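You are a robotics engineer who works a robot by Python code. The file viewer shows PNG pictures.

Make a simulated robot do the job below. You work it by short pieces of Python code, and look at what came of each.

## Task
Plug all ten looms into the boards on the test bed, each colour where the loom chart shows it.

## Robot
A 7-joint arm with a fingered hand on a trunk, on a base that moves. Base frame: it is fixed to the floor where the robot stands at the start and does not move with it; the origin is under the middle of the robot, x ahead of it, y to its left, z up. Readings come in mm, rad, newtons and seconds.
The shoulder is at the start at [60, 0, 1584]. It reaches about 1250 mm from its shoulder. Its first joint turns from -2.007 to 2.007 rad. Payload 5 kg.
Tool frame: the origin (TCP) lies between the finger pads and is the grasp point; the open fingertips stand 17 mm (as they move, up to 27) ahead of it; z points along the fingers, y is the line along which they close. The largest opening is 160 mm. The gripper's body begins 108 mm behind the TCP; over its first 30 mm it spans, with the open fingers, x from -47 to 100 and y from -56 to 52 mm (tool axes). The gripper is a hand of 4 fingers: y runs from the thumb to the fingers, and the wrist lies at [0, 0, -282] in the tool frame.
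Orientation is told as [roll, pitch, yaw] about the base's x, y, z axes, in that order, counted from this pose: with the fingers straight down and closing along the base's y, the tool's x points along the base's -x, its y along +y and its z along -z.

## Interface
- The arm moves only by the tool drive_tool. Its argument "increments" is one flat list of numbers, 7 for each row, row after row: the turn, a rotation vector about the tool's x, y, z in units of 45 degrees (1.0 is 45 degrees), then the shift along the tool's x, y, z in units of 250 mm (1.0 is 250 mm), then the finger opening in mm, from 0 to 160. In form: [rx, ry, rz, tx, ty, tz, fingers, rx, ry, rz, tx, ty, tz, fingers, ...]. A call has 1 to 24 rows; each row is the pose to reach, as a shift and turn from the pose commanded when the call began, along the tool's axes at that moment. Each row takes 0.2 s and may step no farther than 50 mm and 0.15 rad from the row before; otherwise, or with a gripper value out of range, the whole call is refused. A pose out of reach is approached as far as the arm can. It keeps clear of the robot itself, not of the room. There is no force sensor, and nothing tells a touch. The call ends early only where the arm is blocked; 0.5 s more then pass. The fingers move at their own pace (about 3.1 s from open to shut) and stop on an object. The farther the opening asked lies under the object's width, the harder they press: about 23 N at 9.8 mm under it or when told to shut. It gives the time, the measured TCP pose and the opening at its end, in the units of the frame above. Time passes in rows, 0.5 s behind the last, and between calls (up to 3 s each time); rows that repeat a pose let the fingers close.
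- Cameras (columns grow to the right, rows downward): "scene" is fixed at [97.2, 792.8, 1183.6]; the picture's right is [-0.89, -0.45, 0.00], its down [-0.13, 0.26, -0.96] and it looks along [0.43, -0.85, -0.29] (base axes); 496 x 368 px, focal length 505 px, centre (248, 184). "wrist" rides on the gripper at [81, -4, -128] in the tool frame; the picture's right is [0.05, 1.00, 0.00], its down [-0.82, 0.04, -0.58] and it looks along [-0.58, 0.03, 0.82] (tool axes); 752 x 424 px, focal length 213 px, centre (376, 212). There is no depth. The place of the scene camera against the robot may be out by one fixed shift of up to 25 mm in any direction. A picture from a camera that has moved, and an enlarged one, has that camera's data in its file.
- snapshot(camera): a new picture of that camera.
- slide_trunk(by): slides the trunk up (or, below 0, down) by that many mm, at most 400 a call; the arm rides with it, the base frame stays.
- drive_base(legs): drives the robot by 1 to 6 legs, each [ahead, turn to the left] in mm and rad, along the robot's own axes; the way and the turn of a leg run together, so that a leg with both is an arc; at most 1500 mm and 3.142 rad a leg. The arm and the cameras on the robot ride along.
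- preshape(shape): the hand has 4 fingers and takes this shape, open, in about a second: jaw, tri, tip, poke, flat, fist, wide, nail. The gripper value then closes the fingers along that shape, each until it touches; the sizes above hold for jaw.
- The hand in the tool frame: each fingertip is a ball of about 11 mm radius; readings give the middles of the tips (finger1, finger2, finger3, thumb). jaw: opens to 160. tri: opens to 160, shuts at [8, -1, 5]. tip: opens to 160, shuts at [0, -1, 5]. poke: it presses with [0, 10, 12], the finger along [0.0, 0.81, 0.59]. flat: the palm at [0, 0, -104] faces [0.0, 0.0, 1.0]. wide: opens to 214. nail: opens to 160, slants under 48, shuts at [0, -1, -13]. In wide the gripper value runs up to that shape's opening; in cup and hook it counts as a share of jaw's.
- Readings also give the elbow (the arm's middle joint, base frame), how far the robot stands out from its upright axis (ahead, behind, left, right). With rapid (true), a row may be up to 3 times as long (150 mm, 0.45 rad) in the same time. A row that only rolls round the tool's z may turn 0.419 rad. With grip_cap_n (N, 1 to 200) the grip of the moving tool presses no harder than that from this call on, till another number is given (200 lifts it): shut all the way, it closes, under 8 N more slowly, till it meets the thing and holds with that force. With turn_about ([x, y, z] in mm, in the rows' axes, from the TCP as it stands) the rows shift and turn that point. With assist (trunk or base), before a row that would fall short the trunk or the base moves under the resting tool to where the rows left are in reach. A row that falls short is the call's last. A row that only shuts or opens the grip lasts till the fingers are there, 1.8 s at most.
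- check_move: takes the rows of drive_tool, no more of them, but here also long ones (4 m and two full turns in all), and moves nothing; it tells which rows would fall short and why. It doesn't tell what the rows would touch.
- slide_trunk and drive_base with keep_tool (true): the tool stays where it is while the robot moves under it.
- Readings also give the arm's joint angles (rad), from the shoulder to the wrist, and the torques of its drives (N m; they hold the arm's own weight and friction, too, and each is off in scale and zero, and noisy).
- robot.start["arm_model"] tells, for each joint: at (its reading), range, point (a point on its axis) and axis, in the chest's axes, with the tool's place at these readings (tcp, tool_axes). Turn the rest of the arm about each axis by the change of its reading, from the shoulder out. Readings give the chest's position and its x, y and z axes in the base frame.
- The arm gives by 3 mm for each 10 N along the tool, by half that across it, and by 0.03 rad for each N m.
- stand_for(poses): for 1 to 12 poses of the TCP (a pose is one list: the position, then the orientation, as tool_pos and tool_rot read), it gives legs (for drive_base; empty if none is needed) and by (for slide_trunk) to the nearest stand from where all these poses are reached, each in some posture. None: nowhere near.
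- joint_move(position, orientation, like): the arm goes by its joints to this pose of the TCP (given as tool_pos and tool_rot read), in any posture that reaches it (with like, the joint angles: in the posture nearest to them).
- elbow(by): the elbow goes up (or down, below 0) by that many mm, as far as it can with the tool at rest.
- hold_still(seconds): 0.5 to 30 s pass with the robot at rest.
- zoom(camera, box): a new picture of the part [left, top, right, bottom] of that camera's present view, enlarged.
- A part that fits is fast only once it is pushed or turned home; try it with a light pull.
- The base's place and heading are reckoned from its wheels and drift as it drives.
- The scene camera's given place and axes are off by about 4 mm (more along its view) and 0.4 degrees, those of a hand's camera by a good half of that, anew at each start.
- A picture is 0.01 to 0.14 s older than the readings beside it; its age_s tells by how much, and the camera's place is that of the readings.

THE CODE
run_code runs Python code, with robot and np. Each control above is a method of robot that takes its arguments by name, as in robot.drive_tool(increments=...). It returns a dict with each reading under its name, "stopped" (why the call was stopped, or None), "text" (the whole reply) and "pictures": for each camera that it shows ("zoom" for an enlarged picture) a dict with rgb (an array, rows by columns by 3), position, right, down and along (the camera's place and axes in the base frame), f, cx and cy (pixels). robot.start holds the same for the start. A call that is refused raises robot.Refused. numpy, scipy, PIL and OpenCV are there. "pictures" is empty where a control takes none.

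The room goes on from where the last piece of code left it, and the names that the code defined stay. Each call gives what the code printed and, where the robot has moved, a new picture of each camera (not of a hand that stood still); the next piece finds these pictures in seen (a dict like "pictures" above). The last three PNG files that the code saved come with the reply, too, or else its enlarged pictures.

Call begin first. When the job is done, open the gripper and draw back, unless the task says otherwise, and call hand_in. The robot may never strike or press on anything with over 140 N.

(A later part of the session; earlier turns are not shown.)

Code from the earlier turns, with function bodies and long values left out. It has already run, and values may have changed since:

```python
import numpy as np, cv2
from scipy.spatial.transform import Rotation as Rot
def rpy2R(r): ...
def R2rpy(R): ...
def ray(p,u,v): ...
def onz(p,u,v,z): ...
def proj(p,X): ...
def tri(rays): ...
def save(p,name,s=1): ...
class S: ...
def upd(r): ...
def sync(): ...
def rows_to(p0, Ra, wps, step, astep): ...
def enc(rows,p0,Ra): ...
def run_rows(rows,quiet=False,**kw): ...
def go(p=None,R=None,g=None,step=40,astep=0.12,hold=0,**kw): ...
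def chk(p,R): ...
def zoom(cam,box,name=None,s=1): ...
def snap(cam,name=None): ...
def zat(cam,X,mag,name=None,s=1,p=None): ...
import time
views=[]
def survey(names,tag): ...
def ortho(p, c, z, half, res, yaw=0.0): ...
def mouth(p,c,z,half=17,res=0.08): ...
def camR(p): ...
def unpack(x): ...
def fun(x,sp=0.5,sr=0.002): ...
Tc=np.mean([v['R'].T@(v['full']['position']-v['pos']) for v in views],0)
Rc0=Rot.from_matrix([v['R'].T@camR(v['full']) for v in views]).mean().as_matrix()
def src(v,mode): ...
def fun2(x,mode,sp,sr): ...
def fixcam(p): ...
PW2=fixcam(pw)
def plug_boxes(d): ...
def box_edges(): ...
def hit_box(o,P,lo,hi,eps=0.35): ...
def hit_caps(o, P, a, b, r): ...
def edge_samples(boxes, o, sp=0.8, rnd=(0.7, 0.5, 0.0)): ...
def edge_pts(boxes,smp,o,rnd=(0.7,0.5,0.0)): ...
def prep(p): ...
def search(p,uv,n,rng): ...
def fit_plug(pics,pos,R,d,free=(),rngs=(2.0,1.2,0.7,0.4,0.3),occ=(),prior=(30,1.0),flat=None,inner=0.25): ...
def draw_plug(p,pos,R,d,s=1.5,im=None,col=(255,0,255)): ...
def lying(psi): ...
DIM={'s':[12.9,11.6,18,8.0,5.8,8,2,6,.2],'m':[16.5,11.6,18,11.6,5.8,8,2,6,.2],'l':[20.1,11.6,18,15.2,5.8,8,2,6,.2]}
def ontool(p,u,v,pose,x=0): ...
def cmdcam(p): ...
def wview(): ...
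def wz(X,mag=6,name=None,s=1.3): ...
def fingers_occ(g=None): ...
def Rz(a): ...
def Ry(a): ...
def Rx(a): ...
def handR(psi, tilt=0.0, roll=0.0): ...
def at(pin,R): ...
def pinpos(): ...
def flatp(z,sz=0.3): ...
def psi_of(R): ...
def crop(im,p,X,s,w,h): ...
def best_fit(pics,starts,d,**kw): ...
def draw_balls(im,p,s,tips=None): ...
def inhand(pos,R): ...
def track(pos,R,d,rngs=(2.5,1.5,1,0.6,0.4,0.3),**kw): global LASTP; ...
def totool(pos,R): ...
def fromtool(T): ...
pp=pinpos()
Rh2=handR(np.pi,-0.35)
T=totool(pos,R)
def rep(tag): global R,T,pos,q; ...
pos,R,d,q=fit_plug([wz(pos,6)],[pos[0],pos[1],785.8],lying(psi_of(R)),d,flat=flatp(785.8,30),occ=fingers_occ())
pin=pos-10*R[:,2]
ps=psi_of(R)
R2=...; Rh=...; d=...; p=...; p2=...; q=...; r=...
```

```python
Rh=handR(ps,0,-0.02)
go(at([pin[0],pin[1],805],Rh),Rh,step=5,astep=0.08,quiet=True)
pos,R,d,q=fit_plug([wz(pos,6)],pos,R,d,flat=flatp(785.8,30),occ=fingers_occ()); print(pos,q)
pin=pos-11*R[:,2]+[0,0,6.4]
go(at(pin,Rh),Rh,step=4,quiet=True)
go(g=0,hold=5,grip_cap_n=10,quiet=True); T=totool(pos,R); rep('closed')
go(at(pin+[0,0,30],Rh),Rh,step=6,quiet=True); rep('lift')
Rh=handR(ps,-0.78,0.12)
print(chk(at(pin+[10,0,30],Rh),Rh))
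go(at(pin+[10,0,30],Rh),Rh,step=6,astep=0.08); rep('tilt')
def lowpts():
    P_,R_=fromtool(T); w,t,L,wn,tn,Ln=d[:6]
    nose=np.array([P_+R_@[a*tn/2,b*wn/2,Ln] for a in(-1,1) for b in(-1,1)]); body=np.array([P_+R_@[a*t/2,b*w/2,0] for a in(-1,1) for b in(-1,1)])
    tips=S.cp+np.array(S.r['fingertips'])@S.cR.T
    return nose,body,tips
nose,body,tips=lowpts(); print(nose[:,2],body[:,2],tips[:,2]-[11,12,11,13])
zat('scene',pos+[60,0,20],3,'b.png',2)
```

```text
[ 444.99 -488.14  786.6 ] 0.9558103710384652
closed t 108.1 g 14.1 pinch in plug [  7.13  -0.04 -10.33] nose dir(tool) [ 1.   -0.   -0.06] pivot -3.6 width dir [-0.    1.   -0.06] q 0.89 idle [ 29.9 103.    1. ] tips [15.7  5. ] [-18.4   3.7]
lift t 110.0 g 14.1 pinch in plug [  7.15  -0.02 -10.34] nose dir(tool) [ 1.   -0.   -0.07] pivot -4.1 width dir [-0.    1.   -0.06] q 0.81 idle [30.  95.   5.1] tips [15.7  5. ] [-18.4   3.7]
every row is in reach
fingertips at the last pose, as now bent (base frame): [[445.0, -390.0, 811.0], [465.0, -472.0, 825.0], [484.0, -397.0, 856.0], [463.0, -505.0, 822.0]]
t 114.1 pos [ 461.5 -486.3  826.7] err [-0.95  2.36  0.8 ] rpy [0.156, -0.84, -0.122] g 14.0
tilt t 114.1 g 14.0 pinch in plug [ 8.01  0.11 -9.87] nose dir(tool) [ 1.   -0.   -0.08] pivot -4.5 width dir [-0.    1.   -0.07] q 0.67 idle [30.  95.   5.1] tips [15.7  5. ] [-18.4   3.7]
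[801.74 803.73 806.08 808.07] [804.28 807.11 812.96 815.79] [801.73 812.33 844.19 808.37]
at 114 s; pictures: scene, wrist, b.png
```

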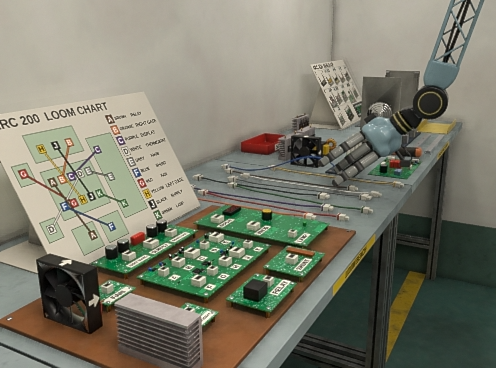

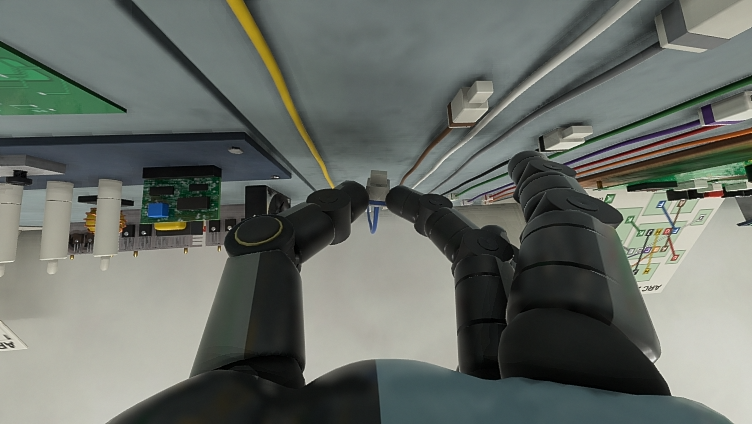

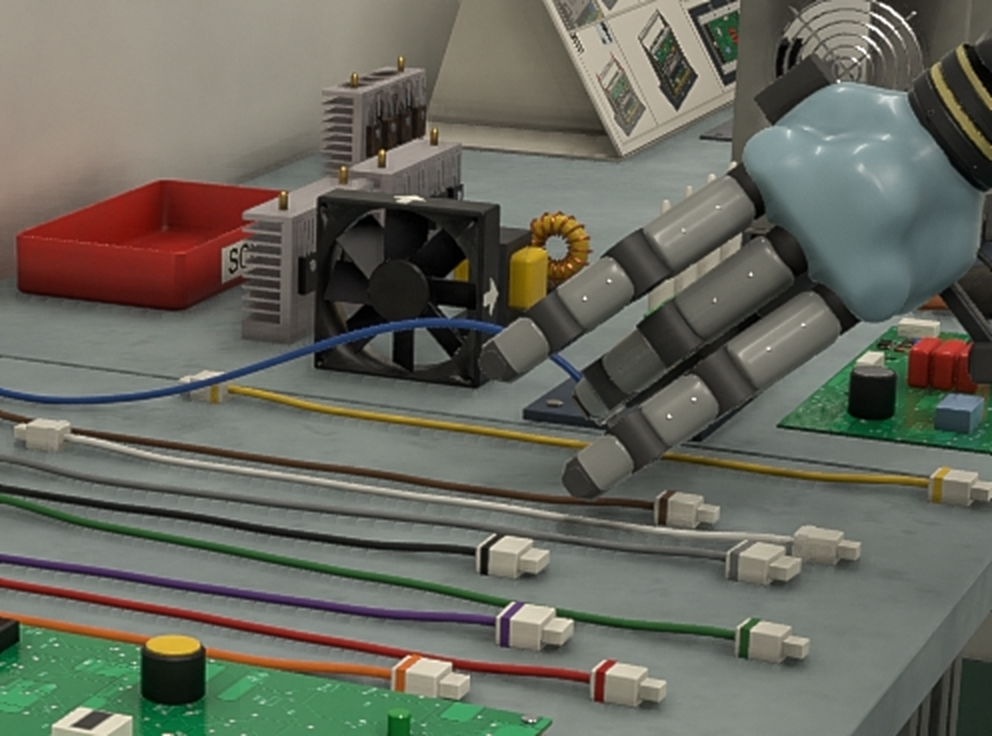

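```python
print(R2rpy(S.cR), Rot.from_matrix(S.cR.T@S.R).as_rotvec())
print(S.r['text'])
upd(robot.hold_still(seconds=1)); print(S.pos-S.cp,Rot.from_matrix(S.cR.T@S.R).as_rotvec())
save(draw_plug(LASTP,pos,R,d),'a.png')
```

```text
[ 0.17 -0.77 -0.13] [ 0.   -0.06 -0.02]
time: 114.1
tool_pos: [461.5, -486.3, 826.7]
tool_rot: [0.156, -0.84, -0.122]
grip_width: 14.0
shape: tip
fingertips: [[30.0, 95.0, 5.1], [-0.1, 15.7, 5.0], [-30.1, 93.8, 4.2], [-0.4, -18.4, 3.7]]
joint angles: [1.433, 1.787, 0.25, 1.351, -1.567, -0.607, -1.438]
joint torques: [0.25, -40.73, 7.18, 0.12, -0.44, -2.0, 0.79]
elbow: [134.9, -474.2, 1461.3]
joints allow a turn about the tool's z of: [4.363, -1.571]
trunk travel left (down, up): [-963.0, 27.0]
robot x, y, heading: [0.2, 0.7, -0.003]
stands out: [502.0, 310.0, 350.0, 575.0]
chest position: [0.7, -0.2, 1608.6]
chest axes: [[1.0, 0.0, -0.0001], [0.0, 1.0, 0.0003], [0.0001, -0.0003, 1.0]]
[-1.55  0.86  1.  ] [ 0.   -0.06 -0.02]
at 115 s; pictures: scene, wrist, a.png
```

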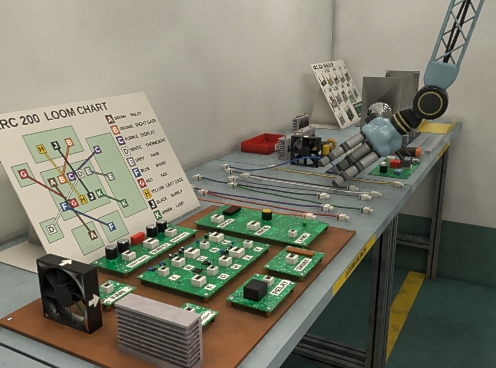

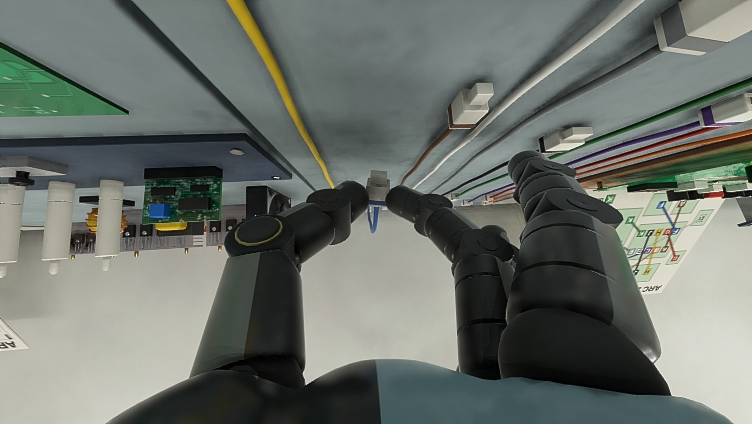

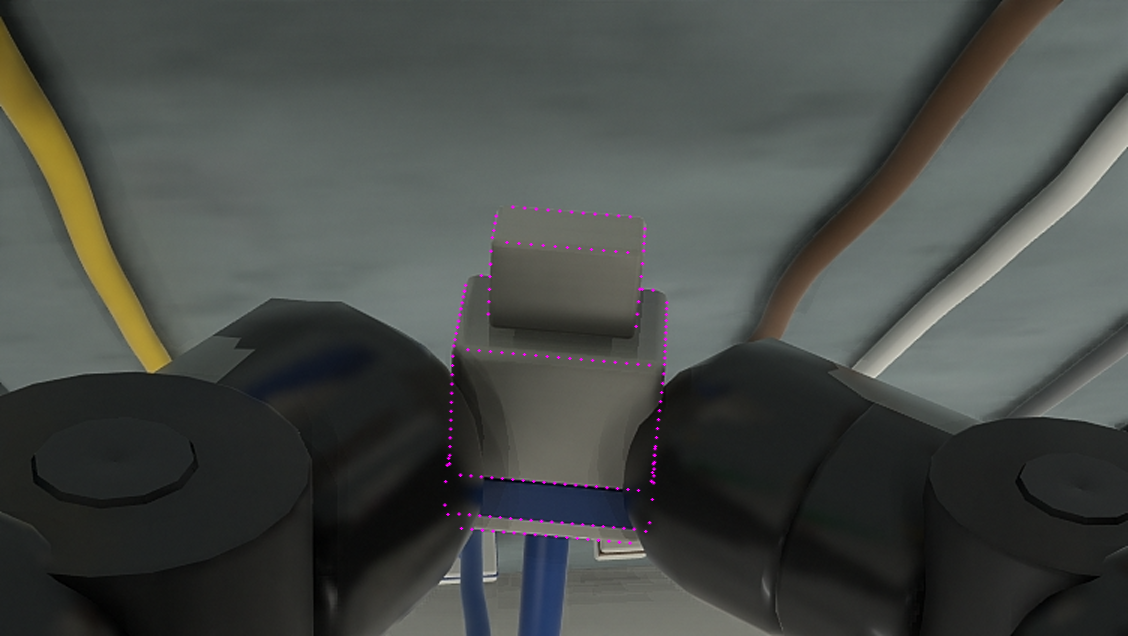

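```python
print(views[2]['r']['joint torques'],views[2]['r']['joint angles'])
pp=pinpos()+[0,0,15]
for tl in [-0.78,-0.7,-0.6,-0.45,-0.3,0]:
    Rh=handR(ps,tl,0.12)
    r=go(at(pp,Rh),Rh,step=6,astep=0.06,quiet=True)
    print(tl,S.pos-S.cp,Rot.from_matrix(S.cR.T@S.R).as_rotvec()*1000,r['joint torques'][3:],r['joint angles'],r['chest position'][2])
rep('up')
```

```text
[-0.09, -32.88, -2.24, 7.55, 0.18, -1.49, 0.74] [-0.771, 1.415, -0.195, 2.388, 0.243, -1.11, -0.946]
-0.78 [-2.95  1.86  0.7 ] [  5.41 -64.9  -18.89] [0.13, -0.62, -1.95, 0.83] [1.442, 1.756, 0.253, 1.396, -1.546, -0.602, -1.464] 1608.5
-0.7 [-3.15  2.2   2.23] [  5.69 -65.33 -16.36] [0.24, -0.51, -1.84, 0.78] [1.403, 1.721, 0.241, 1.417, -1.527, -0.536, -1.438] 1608.5
-0.6 [-2.44  1.64  0.53] [  8.09 -68.48 -15.09] [-0.72, -0.45, -1.58, 0.81] [1.363, 1.686, 0.237, 1.438, -1.518, -0.442, -1.4] 1608.8
-0.45 [-3.39  1.8  -0.25] [ 12.06 -62.99 -15.79] [-0.43, -0.38, -1.45, 0.79] [1.265, 1.634, 0.194, 1.45, -1.548, -0.326, -1.262] 1608.8
-0.3 [-2.99  1.14  1.18] [ 16.21 -65.65  -8.73] [-1.74, -0.35, -1.1, 0.71] [1.117, 1.59, 0.091, 1.44, -1.684, -0.283, -0.96] 1608.8
0 [-2.36  1.69  0.66] [ 15.9  -61.27  -9.94] [-2.65, -0.42, -0.67, 0.75] [0.695, 1.614, -0.318, 1.339, -1.976, -0.48, -0.225] 1608.5
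up t 121.7 g 14.0 pinch in plug [  7.45   0.17 -10.5 ] nose dir(tool) [ 1.   -0.   -0.08] pivot -4.7 width dir [-0.01  1.   -0.08] q 0.67 idle [30.  95.   5.1] tips [15.7  5. ] [-18.4   3.7]
at 122 s; pictures: scene, wrist, 213_zoom.png
```

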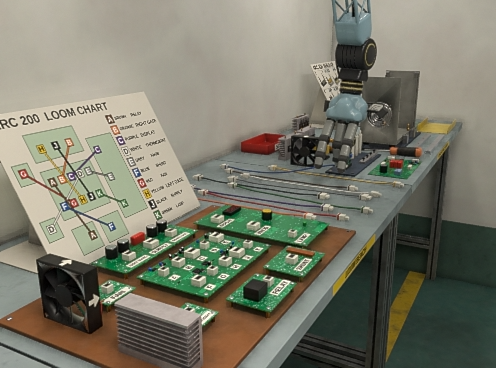

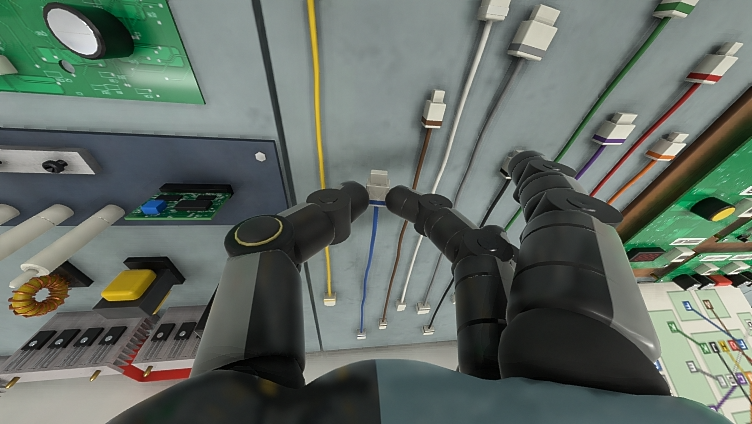

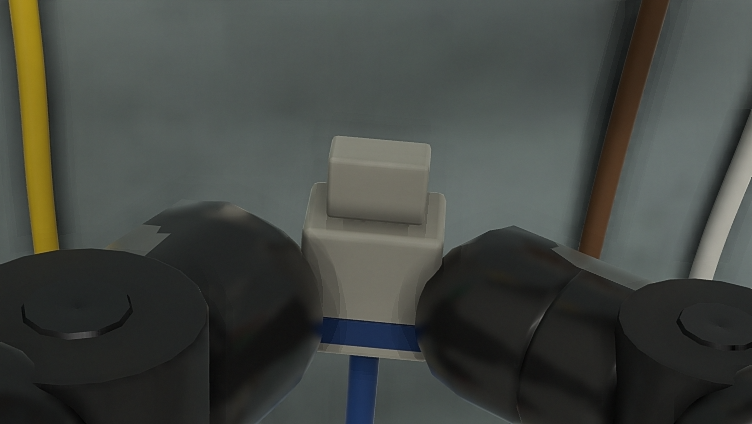

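```python
open('/workdir/runs/start0/h6.py','w').write('''
def perr():
    return S.pos-S.cp,Rot.from_matrix(S.R@S.cR.T).as_rotvec()
def resync(force=False):
    e,a=perr()
    if force or np.linalg.norm(e)>3.5 or np.linalg.norm(a)>0.018:
        p=snap('wrist'); Rm=camR(p)@Rc0.T; pm=p['position']-Rm@Tc
        S.cR=Rot.from_matrix([Rm,S.R]).mean().as_matrix(); S.cp=(pm+S.pos)/2
        print('resync',e,a*1000); return True
    return False
def arc(pins,Rs,g=None,**kw):
    rows=[(at(p,R),R,S.cg if g is None else g) for p,R in zip(pins,Rs)]
    return run_rows(rows,**kw)
''')
exec(open('/workdir/runs/start0/h6.py').read())
resync()
Rh=handR(np.pi,-0.82,0.2)
go(at([470,-487,825],Rh),Rh,step=8,astep=0.08); rep('tilt')
nose,body,tips=lowpts(); print(nose[:,2],body[:,2],tips[:,2]-[11,12,11,13])
dz=nose[:,2].min()-780
go(S.cp-[0,0,dz-3],step=5); rep('near')
for k in range(3):
    go(S.cp-[0,0,1.5],step=5); rep('down'); print(S.r['joint torques'])
zat('scene',pos+[20,0,20],5,'b.png',2)
```

```text
resync [-2.36  1.69  0.66] [-16.89 -61.76   2.53]
t 124.4 pos [ 466.5 -487.7  827.8] err [ 0.16 -0.02 -0.54] rpy [0.296, -0.802, -0.219] g 13.9
tilt t 124.4 g 13.9 pinch in plug [  8.48   0.3  -10.04] nose dir(tool) [ 1.    0.   -0.08] pivot -4.7 width dir [-0.01  1.   -0.08] q 0.65 idle [30.  95.   5.1] tips [15.7  5. ] [-18.4   3.7]
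[803.5 806.5 807.6 810.6] [806.09 810.36 814.28 818.55] [811.31 816.19 854.74 809.5 ]
t 125.9 pos [ 465.8 -487.7  806.1] err [-0.54 -0.02 -1.74] rpy [0.294, -0.804, -0.22] g 13.9
near t 125.9 g 13.9 pinch in plug [  8.06   0.26 -10.4 ] nose dir(tool) [ 1.   -0.   -0.07] pivot -4.2 width dir [-0.    1.   -0.09] q 0.76 idle [30.  95.   5.1] tips [15.7  5. ] [-18.4   3.7]
t 126.2 pos [ 466.3 -487.3  805.3] err [-0.04  0.38 -1.04] rpy [0.295, -0.801, -0.219] g 13.9
down t 126.2 g 13.9 pinch in plug [  8.01   0.23 -10.42] nose dir(tool) [ 1.   -0.01 -0.08] pivot -4.3 width dir [ 0.   1.  -0.1] q 0.75 idle [30.  95.   5.1] tips [15.7  5. ] [-18.4   3.7]
[0.84, -42.25, 6.6, -1.67, -0.12, -1.95, 0.71]
t 126.8 pos [ 466.9 -486.   804.7] err [ 0.56  1.68 -0.14] rpy [0.297, -0.801, -0.22] g 13.9
down t 126.8 g 13.9 pinch in plug [  7.94   0.22 -10.45] nose dir(tool) [ 1.   -0.01 -0.08] pivot -4.6 width dir [ 0.   1.  -0.1] q 0.70 idle [30.  95.   5.1] tips [15.7  5. ] [-18.4   3.7]
[-0.01, -41.58, 5.78, -0.94, -0.43, -2.04, 0.83]
t 127.2 pos [ 465.7 -487.5  804.8] err [-0.64  0.18  1.46] rpy [0.298, -0.801, -0.219] g 13.9
down t 127.2 g 13.9 pinch in plug [  7.62   0.22 -10.52] nose dir(tool) [ 0.99 -0.   -0.1 ] pivot -5.8 width dir [-0.    1.   -0.09] q 0.73 idle [30.  95.   5.1] tips [15.7  5. ] [-18.4   3.7]
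[0.66, -41.9, 6.04, -0.13, -0.34, -1.61, 0.69]
at 127 s; pictures: scene, wrist, b.png
```

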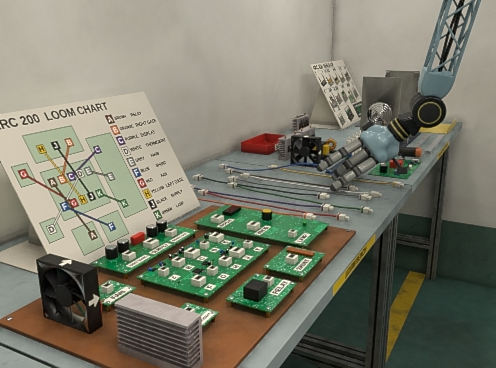

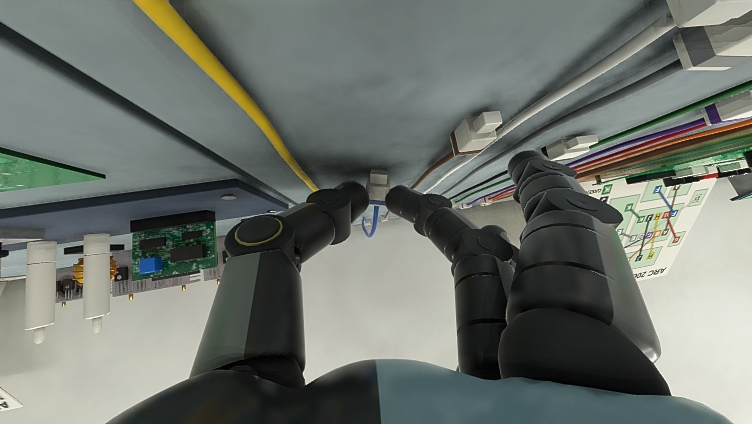

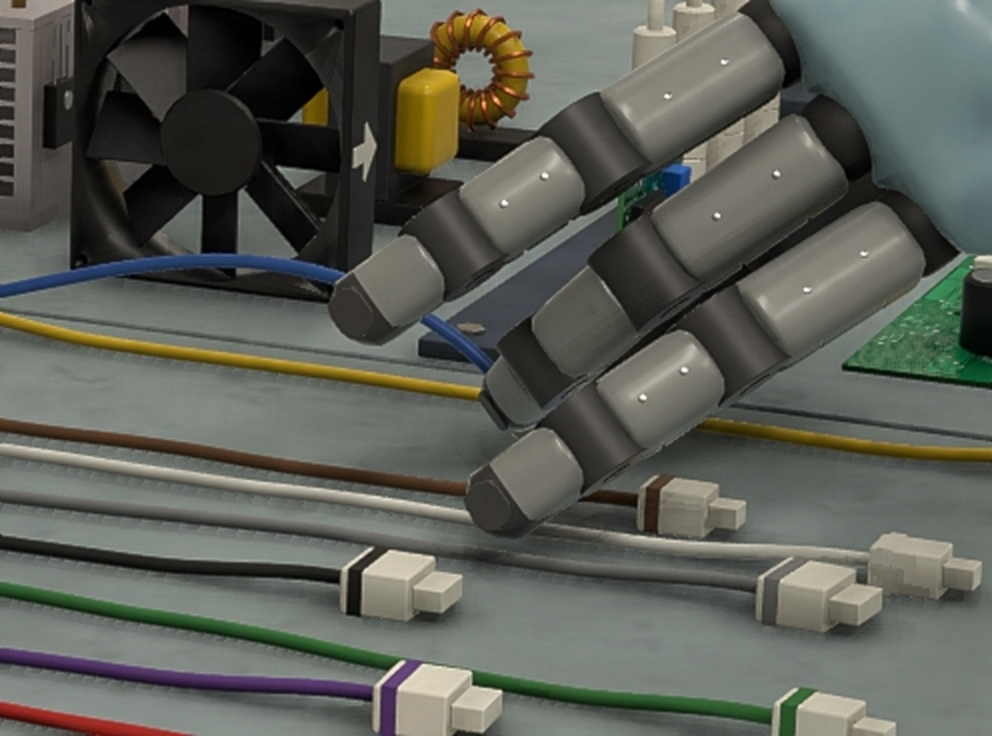

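```python
nose,body,tips=lowpts(); c=nose[np.argmin(nose[:,2])]; print(c,pinpos())
ax=S.cR[:,1].copy(); p0=pinpos()
for a in [6,12,18,24]:
    pn=c+Rot.from_rotvec(-ax*np.radians(a)).as_matrix()@(p0-c)
    go(at(pn,S.cR),step=3,quiet=True)
    # predicted
    cand=[]
    P_,R_=fromtool(T)
    rep('arc%d'%a); print('   ',pn,S.pos-S.cp,S.r['joint torques'][5],'corner',lowpts()[0][0])
save(draw_plug(LASTP,pos,R,d),'a.png')
```

```text
[ 463.31 -488.    778.92] [ 470. -487.  800.]
arc6 t 127.9 g 13.9 pinch in plug [  7.64   0.23 -10.48] nose dir(tool) [ 1.   -0.01 -0.09] pivot -5.0 width dir [-0.    1.   -0.09] q 0.74 idle [30.  95.   5.1] tips [15.7  5. ] [-18.4   3.7]
    [ 467.82 -487.12  800.58] [ 1.53 -0.71 -0.12] -1.64 corner [ 461.47 -488.11  779.42]
arc12 t 128.4 g 13.9 pinch in plug [  7.78   0.31 -10.45] nose dir(tool) [ 0.99 -0.   -0.11] pivot -6.0 width dir [-0.01  1.   -0.1 ] q 0.77 idle [30.  95.   5.1] tips [15.7  5. ] [-18.4   3.7]
    [ 465.6  -487.19  800.93] [ 0.26 -0.73 -1.27] -1.76 corner [ 459.02 -488.06  779.76]
arc18 t 129.3 g 13.9 pinch in plug [  8.2    0.39 -10.32] nose dir(tool) [ 1.   -0.01 -0.09] pivot -4.9 width dir [-0.    0.99 -0.11] q 0.77 idle [30.  95.   5.1] tips [15.7  5. ] [-18.4   3.7]
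    [ 463.35 -487.21  801.04] [ 0.31 -0.51  0.71] -2.02 corner [ 457.62 -488.01  779.51]
arc24 t 129.9 g 13.9 pinch in plug [  8.17   0.39 -10.35] nose dir(tool) [ 1.   -0.01 -0.08] pivot -4.8 width dir [-0.    0.99 -0.11] q 0.79 idle [30.  95.   5.1] tips [15.7  5. ] [-18.4   3.7]
    [ 461.1  -487.19  800.93] [-0.74  1.37  0.32] -1.96 corner [ 455.37 -487.98  779.39]
at 130 s; pictures: scene, wrist, a.png
```

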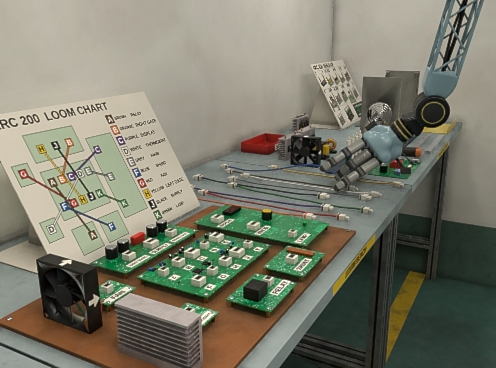

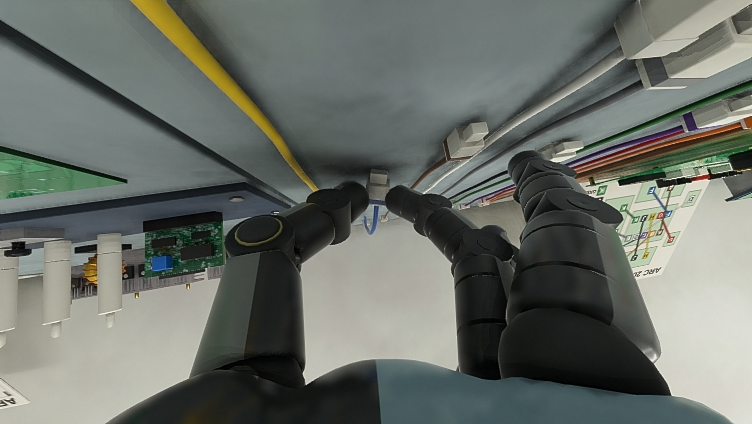

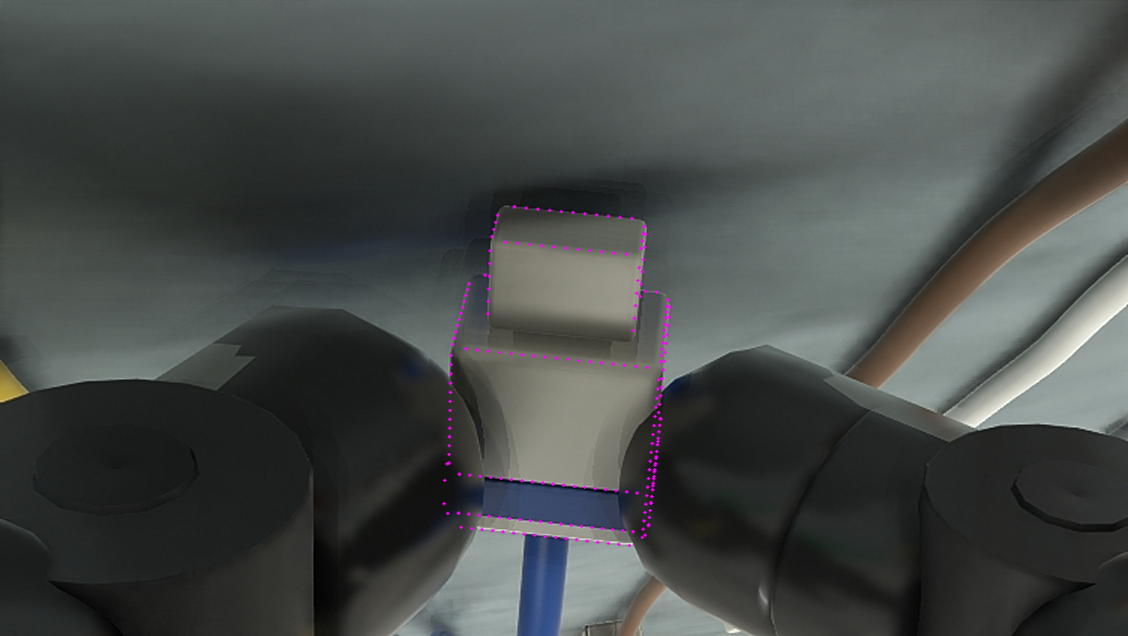

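```python
print([ (S.cp+S.cR@np.array(v))[2] for v in ([100,-20,-108],[100,-20,-138],[81,-4,-128],[50,-56,-108],[13,-60,-50])])
go(S.cp-[0,0,1.5],step=3,hold=3,grip_cap_n=5,quiet=True); rep('press'); print(S.pos-S.cp,S.r['joint torques'][5])
go(S.cp-[0,0,1.0],step=3,hold=1,quiet=True); rep('press'); print(S.pos-S.cp,S.r['joint torques'][5])
for a in range(3):
    go(S.cp+[-2.5,0,0],step=3,quiet=True)
    rep('fwd%d'%a); print('   ',pinpos(),S.pos-S.cp,S.r['joint torques'][5],'corner',lowpts()[0][0])
save(draw_plug(LASTP,pos,R,d),'a.png')
```

```text
[np.float64(800.856730844007), np.float64(820.9153969627197), np.float64(831.0227444494931), np.float64(829.5332144975514), np.float64(816.4715982208631)]
press t 131.2 g 13.5 pinch in plug [  8.01  -0.24 -10.  ] nose dir(tool) [ 0.99 -0.02 -0.14] pivot -8.2 width dir [ 0.01  1.   -0.07] q 0.81 idle [29.7 98.3  3.2] tips [16.4  5.6] [-18.4   3.7]
[-0.34 -0.43  0.42] -1.05
press t 131.7 g 13.4 pinch in plug [ 8.16 -0.4  -9.41] nose dir(tool) [ 0.98 -0.   -0.18] pivot -10.3 width dir [-0.01  1.   -0.05] q 0.81 idle [30.2 98.9  2.1] tips [16.4  5.6] [-18.4   3.7]
[0.16 0.77 1.42] -0.64
fwd0 t 132.4 g 13.2 pinch in plug [ 8.31 -0.5  -9.05] nose dir(tool) [ 0.95  0.01 -0.33] pivot -19.0 width dir [-0.05  0.99 -0.14] q 0.80 idle [30.2 98.9  2.1] tips [15.9  5.2] [-18.4   3.7]
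    [ 458.6  -487.19  798.43] [ 0.86  0.17 -0.68] -1.07 corner [ 449.08 -486.93  779.62]
fwd1 t 133.0 g 13.1 pinch in plug [ 8.37 -0.52 -8.93] nose dir(tool) [ 0.94 -0.   -0.33] pivot -19.2 width dir [-0.05  0.99 -0.14] q 0.75 idle [30.2 98.9  2.1] tips [15.9  5.2] [-16.8   4.9]
    [ 456.1  -487.19  798.43] [0.46 0.07 0.42] -1.23 corner [ 446.7  -486.99  779.64]
fwd2 t 133.5 g 12.9 pinch in plug [ 8.23 -0.66 -9.02] nose dir(tool) [ 0.94 -0.   -0.33] pivot -19.1 width dir [-0.05  0.99 -0.15] q 0.77 idle [30.2 98.9  2.1] tips [15.9  5.2] [-16.8   4.9]
    [ 453.6  -487.19  798.43] [ 0.76  0.37 -0.18] -1.07 corner [ 444.06 -486.8   779.75]
at 134 s; pictures: scene, wrist, a.png
```

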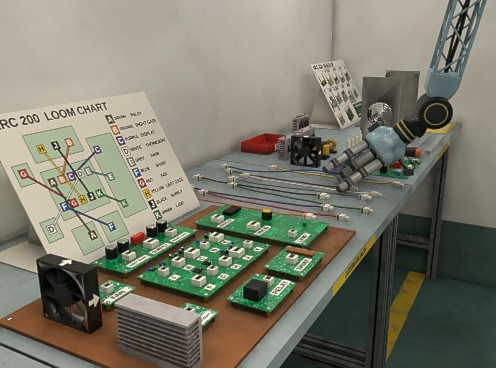

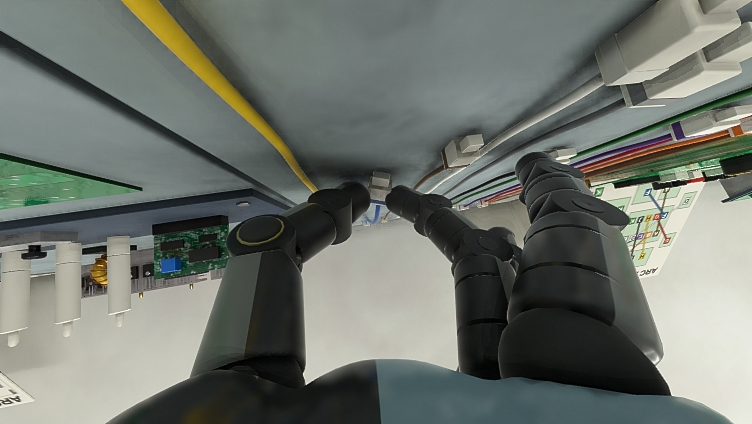

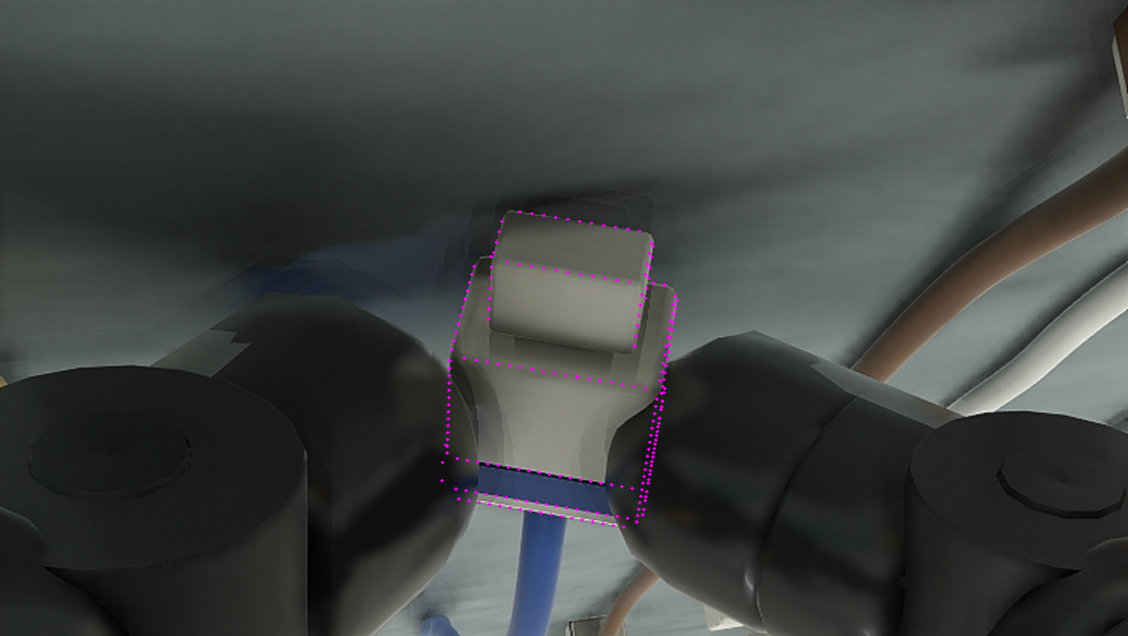

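```python
def tool_for(Ppos,PR,T_=None):
    T_=T if T_ is None else T_
    Rt=PR@T_[1].T; return np.array(Ppos)-Rt@T_[0],Rt
go(S.cp+[0,0,20],step=5,quiet=True); resync()
tp,tR=tool_for([450,-488,805],lying(np.pi)); print(R2rpy(tR))
go(tp,tR,step=6,astep=0.08,quiet=True); rep('flat')
nose,body,tips=lowpts(); print(nose[:,2],body[:,2],tips[:,2]-[11,12,11,13])
dz=min((tips[:,2]-[11,12,11,14]).min(),body[:,2].min())-781
go(S.cp-[0,0,dz],step=5); go(g=28,hold=5)
Rh=handR(np.pi,0,-0.02); go(at([460,-488,815],S.cR),step=6,quiet=True); go(at([460,-488,815],Rh),Rh,quiet=True,hold=1); resync()
p=wz([450,-488,786],5)
pos,R,d,q=best_fit([p],[([450+a,-488+b,785.8],lying(np.pi)) for a in (-2,2) for b in(-2,2)],d,flat=flatp(785.8,3),occ=fingers_occ()); print(pos,np.degrees(psi_of(R)),q)
save(draw_plug(p,pos,R,d),'a.png')
```

```text
[-0.17 -0.33  0.05]
flat t 136.9 g 0.0 pinch in plug [ 8.25  0.09 -7.27] nose dir(tool) [ 0.95 -0.   -0.3 ] pivot -17.6 width dir [-0.07  0.97 -0.22] q 0.06 idle [ 30.  103.7  -0.2] tips [9.4 6.7] [-11.4   4.6]
[801.31 802.14 807.09 807.92] [798.44 799.62 810.01 811.19] [781.05 798.36 799.06 802.4 ]
t 137.4 pos [ 457.1 -486.8  817.2] err [-0.29  1.12 -0.65] rpy [-0.157, -0.334, 0.044] g 0.0
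t 139.4 pos [ 457.1 -487.6  817.6] err [-0.29  0.32 -0.25] rpy [-0.16, -0.336, 0.046] g 26.4
[ 449.22 -483.81  786.61] 177.1174536030867 0.3397712398218451
at 141 s; pictures: scene, wrist, a.png
```

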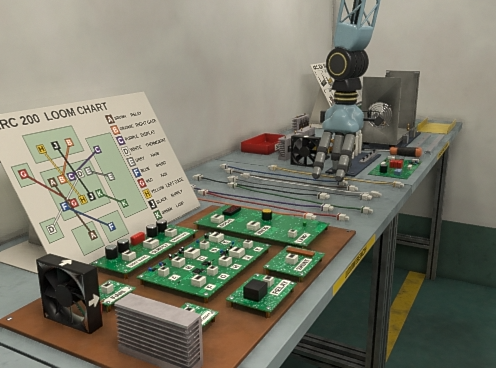

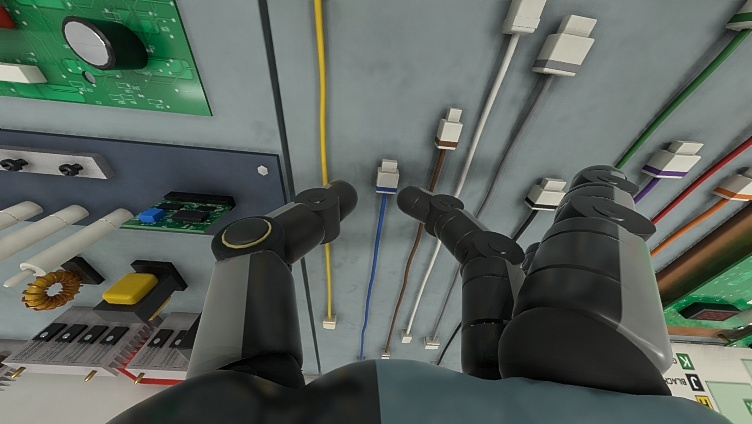

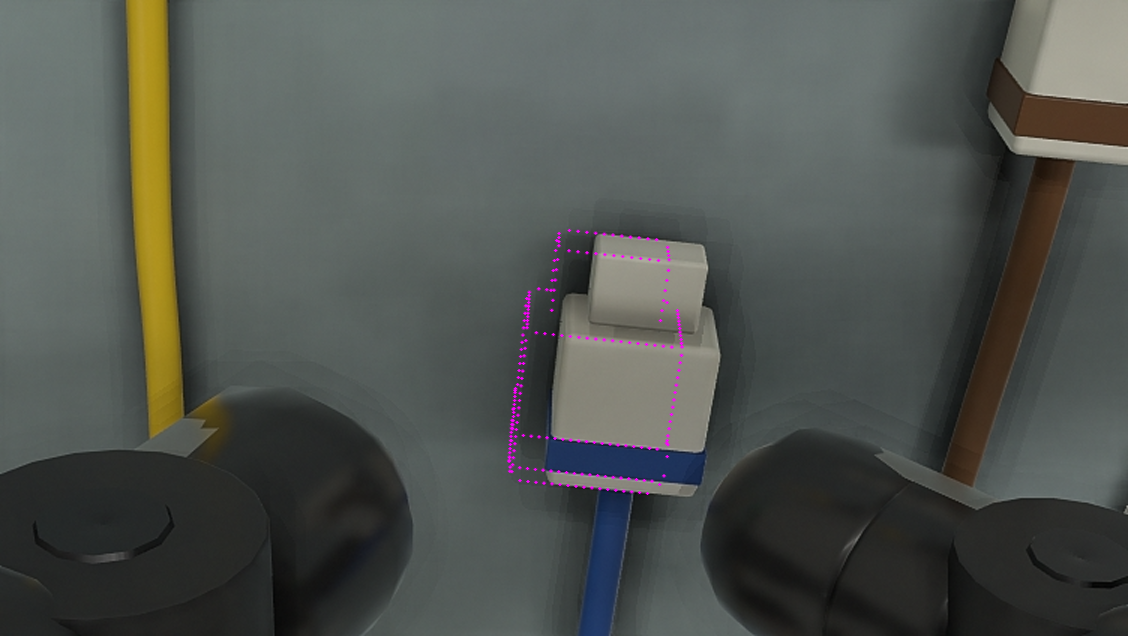

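```python
open('/workdir/runs/start0/h7.py','w').write('''
def coarse(p,pos,R,d,span=8,angs=(-0.15,0,0.15),axis=(0,0,1),occ=(),top=4):
    # chamfer search over image shifts and a few turns; gives starts for the fit
    im=prep(p); gx=cv2.Sobel(im,cv2.CV_32F,1,0)/8; gy=cv2.Sobel(im,cv2.CV_32F,0,1)/8
    sc=p['f']/((pos-p['position'])@p['along']); out=[]
    H,W=im.shape[:2]; NB=8; maps=[]
    for k in range(NB):
        a=np.pi*k/NB; g=np.linalg.norm(gx*np.cos(a)+gy*np.sin(a),axis=-1); g2=np.linalg.norm(-gx*np.sin(a)+gy*np.cos(a),axis=-1)
        g=np.clip(g-0.7*g2-1,0,8); kk=int(max(1,0.35*sc))*2+1
        maps.append(cv2.GaussianBlur(cv2.dilate(g,np.ones((kk,kk),np.uint8)),(0,0),0.25*sc))
    maps=np.stack(maps); boxes=plug_boxes(d)
    sh=np.arange(-span,span+.01,0.5)*sc; DU,DV=np.meshgrid(sh,sh); DU=DU.ravel();DV=DV.ravel()
    Rs=[Rot.from_rotvec(np.array(axis)*a).as_matrix()@R for a in angs] if not isinstance(angs[0],np.ndarray) else angs
    for R2 in Rs:
        p2=pos+R@[0,0,-5]-R2@[0,0,-5]
        o=R2.T@(p['position']-p2); smp=[s for s in edge_samples(boxes,o,1.5) if s[3]]; P,T_=edge_pts(boxes,smp,o)
        vis=np.ones(len(P),bool)
        for bi,(lo,hi) in enumerate(boxes):
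            own=np.array([s[0]==bi for s in smp]); vis&=own|~hit_box(o,P,lo,hi,0.6)
        Pw=p2+P@R2.T
        for a,b,r in occ: vis&=~hit_caps(p['position'],Pw,a,b,r)
        Pw=Pw[vis];T_=T_[vis]
        if len(Pw)<5: continue
        uv=proj(p,Pw);t=proj(p,Pw+0.1*T_@R2.T)-uv
        bn=np.round((np.arctan2(t[:,0],-t[:,1])%np.pi)/np.pi*NB).astype(int)%NB
        U=np.clip((uv[:,0][None]+DU[:,None]).astype(int),0,W-1);V=np.clip((uv[:,1][None]+DV[:,None]).astype(int),0,H-1)
        s=maps[bn[None],V,U].mean(1); i=s.argmax()
        out.append((s[i],p2+(p['right']*DU[i]+p['down']*DV[i])/sc,R2))
    out.sort(key=lambda x:-x[0]); return out[:top]
def find_flat(c,psi,d,zc=785.8,span=10,dpsi=0.2,mag=6,p=None,side=False,sz=3):
    global LASTP
    c=np.array([c[0],c[1],zc],float); p=p or wz(c,mag); LASTP=p
    R=lying(psi)@(Rz(np.pi/2) if side else np.eye(3))
    st=coarse(p,c,R,d,span,np.arange(-dpsi,dpsi+0.01,0.05),occ=fingers_occ(),top=2)
    st=[(onz(p,*proj(p,s[1]),zc),s[2]) for s in st]
    fl=(lambda p_,R_:np.r_[(p_[2]-zc)/sz,R_[2,0 if side else 1]/0.02,R_[2,2]/0.05])
    return best_fit([p],st,d,flat=fl,occ=fingers_occ(),rngs=(1.5,1,0.6,0.4,0.3))
def show(pos,R,d,name='a.png',p=None,s=1.2):
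    save(draw_plug(p or LASTP,pos,R,d,s),name)
''')
exec(open('/workdir/runs/start0/h7.py').read())
t0=time.time(); pos,R,d,q=find_flat([450,-484],np.pi,d); print(pos,np.degrees(psi_of(R)),q,time.time()-t0); show(pos,R,d)
# bench front edge from the earlier picture
for u,v in [(160,2),(400,32),(560,53),(740,76)]: print(onz(PW2,u,v,780))
for u,v in [(538,86),(449,284),(750,103)]: print('bed',onz(PW2,u,v,790))
```

```text
[ 449.49 -479.79  786.46] 177.26519937373732 0.88847388355173 1.0056560039520264
[ 284.6  -537.13  780.  ]
[ 292.49 -310.66  780.  ]
[ 299.19 -141.41  780.  ]
[307.    69.57 780.  ]
bed [ 329.13 -156.33  790.  ]
bed [ 674.69 -164.49  790.  ]
bed [331.07  93.6  790.  ]
at 141 s; pictures: a.png
```

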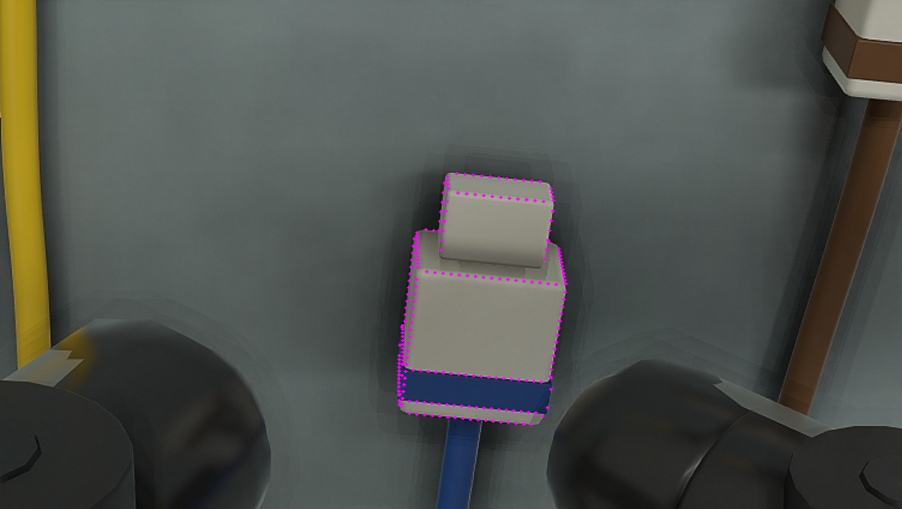

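```python
open('/workdir/runs/start0/h8.py','w').write('''
def xedge(y): return 304.4+0.037*y
def rep(tag,rngs=(2.5,1.5,1,0.6,0.4,0.3),quiet=False):
    global T,pos,R,q
    pos,R,d_,q=track(*fromtool(T),d,rngs=rngs)
    if q<0.55:
        P0,R0_=fromtool(T); ax=S.cR[:,1]; pp=pinpos(); st=[]
        for a in (-0.3,-0.15,0,0.15,0.3):
            Q=Rot.from_rotvec(ax*a).as_matrix(); st+=coarse(LASTP,pp+Q@(P0-pp),Q@R0_,d,3,(0,),occ=fingers_occ())
        st.sort(key=lambda x:-x[0])
        b=best_fit([LASTP],[s[1:] for s in st[:2]],d,occ=fingers_occ(),rngs=(1.5,1,0.6,0.4,0.3))
        if b[3]>q: pos,R,d_,q=b
    T=totool(pos,R); f=np.array(S.r['fingertips'])
    if not quiet: print(tag,'g',S.g,inhand(pos,R),'q %.2f'%q,'idle',f[0][1:])
    return q
def edge_pick(cap=7,back=10,lift=14,opn=8,flip=False):
    global T,pos,R,q
    ps=psi_of(R)+(np.pi if flip else 0); Rh=handR(ps,0,-0.015); pin=pos-back*R[:,2]
    go(at(pin+[0,0,24],Rh),Rh,g=d[0]+opn,step=12,hold=2,quiet=True)
    pos,R,d_,q=fit_plug([wz(pos,6)],pos,R,d,flat=flatp(pos[2],30),occ=fingers_occ(),rngs=(2.5,1.5,1,0.6,0.4,0.3))
    print('hover',pos,np.degrees(psi_of(R)),round(q,2)); assert q>0.6
    ps=psi_of(R)+(np.pi if flip else 0); Rh=handR(ps,0,-0.015); pin=pos-back*R[:,2]+[0,0,6.0]
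    go(at(pin,Rh),Rh,step=5,quiet=True)
    go(g=0,hold=6,grip_cap_n=cap,quiet=True); T=totool(pos-[0,0,1],R); rep('closed')
    go(S.cp+[0,0,lift],step=5,quiet=True); rep('lift')
''')
exec(open('/workdir/runs/start0/h8.py').read())
edge_pick()
pp=pinpos(); y=-478
go(at([xedge(y)-28,y,pp[2]],S.cR),step=20); rep('at edge')
go(S.cp-[0,0,8],step=4,quiet=True); rep('low')
```

```text
hover [ 448.69 -479.58  787.2 ] 177.1265182266696 0.93
closed g 15.4 pinch in plug [  6.67   0.12 -10.13] nose dir(tool) [1. 0. 0.] pivot 0.1 width dir [-0.    1.   -0.04] q 0.89 idle [96.   4.1]
lift g 15.4 pinch in plug [  6.64   0.12 -10.14] nose dir(tool) [ 1.    0.   -0.01] pivot -0.5 width dir [-0.    1.   -0.04] q 0.88 idle [95.4  5.1]
t 149.0 pos [ 258.5 -475.4  812.9] err [-0.22  2.53  0.74] rpy [-0.017, -0.004, -0.055] g 15.4
at edge g 15.4 pinch in plug [  6.7    0.13 -10.14] nose dir(tool) [ 1.  0. -0.] pivot -0.2 width dir [-0.    1.   -0.04] q 0.89 idle [95.4  5.1]
low g 15.4 pinch in plug [  6.75   0.14 -10.12] nose dir(tool) [ 1.  0. -0.] pivot -0.0 width dir [-0.    1.   -0.04] q 0.89 idle [95.4  5.1]
at 150 s; pictures: scene, wrist, 265_zoom.png, 267_zoom.png, 269_zoom.png
```

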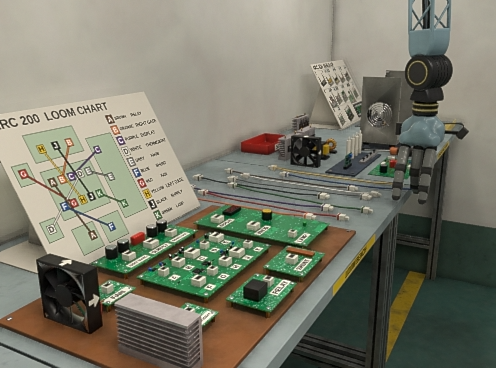

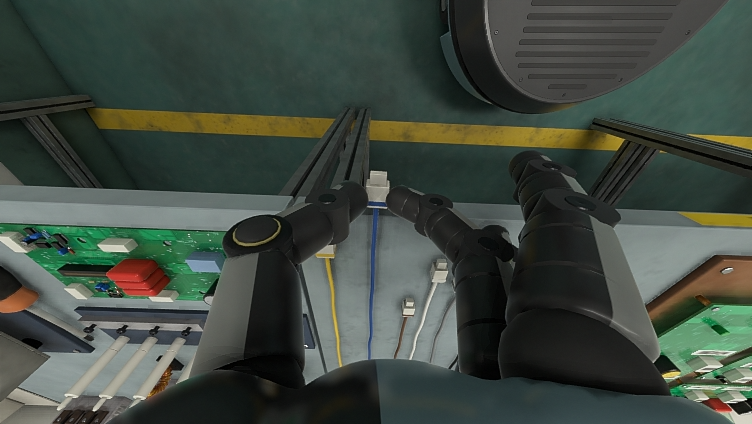

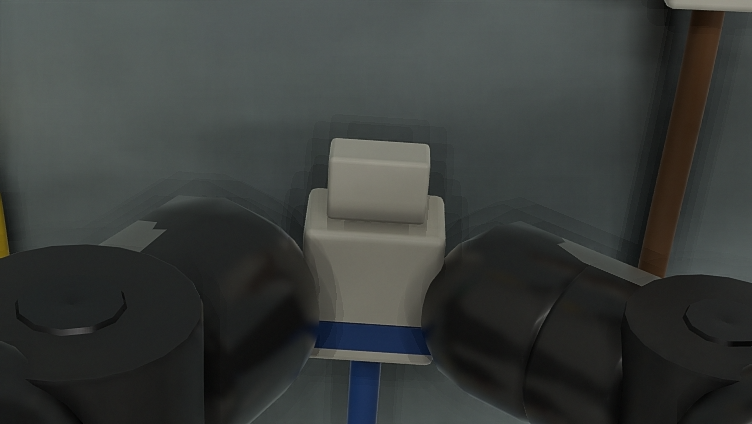

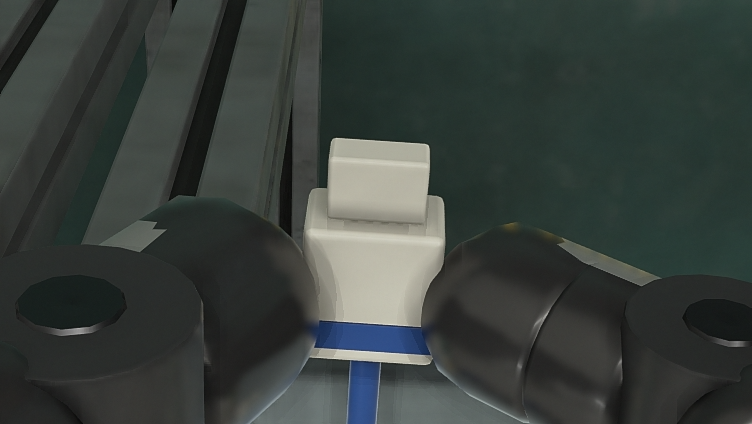

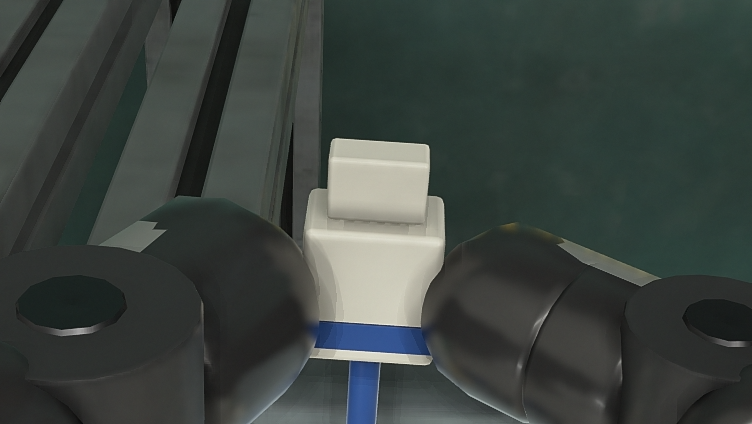

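```python
pp=pinpos(); Rh=handR(psi_of(R),-0.15,0.03)
go(at([pp[0],pp[1],788],Rh),Rh,step=3,astep=0.05,quiet=True); rep('rest'); print(pos)
go(g=27,hold=6,quiet=True)
def find_free(pos,R,d,span=6,angs=(-0.3,-0.2,-0.1,0,0.1,0.2,0.3),p=None,mag=6):
    global LASTP
    p=p or wz(pos,mag); LASTP=p
    st=coarse(p,pos,R,d,span,angs,axis=R[:,1],occ=fingers_occ(),top=3)
    return best_fit([p],[s[1:] for s in st],d,occ=fingers_occ(),rngs=(2,1.2,0.8,0.5,0.3,0.3))
pos,R,d,q=find_free(pos,R,d); print(pos,R[:,2],R[:,1],q,inhand(pos,R)); show(pos,R,d)
zat('scene',pos+[60,0,0],4,'b.png',1.6)
```

```text
rest g 15.4 pinch in plug [  6.73   0.14 -10.18] nose dir(tool) [ 1.  0. -0.] pivot -0.1 width dir [-0.    1.   -0.04] q 0.90 idle [95.4  5.1]
[ 249.68 -477.16  779.84]
[ 249.89 -478.01  776.07] [-0.98  0.04 -0.19] [ 0.04  1.   -0.03] 0.9027453725906223 pinch in plug [ 10.06   0.05 -10.9 ] nose dir(tool) [ 1.   -0.02  0.04] pivot 2.2 width dir [0.02 1.   0.06]
at 154 s; pictures: scene, wrist, a.png, b.png
```

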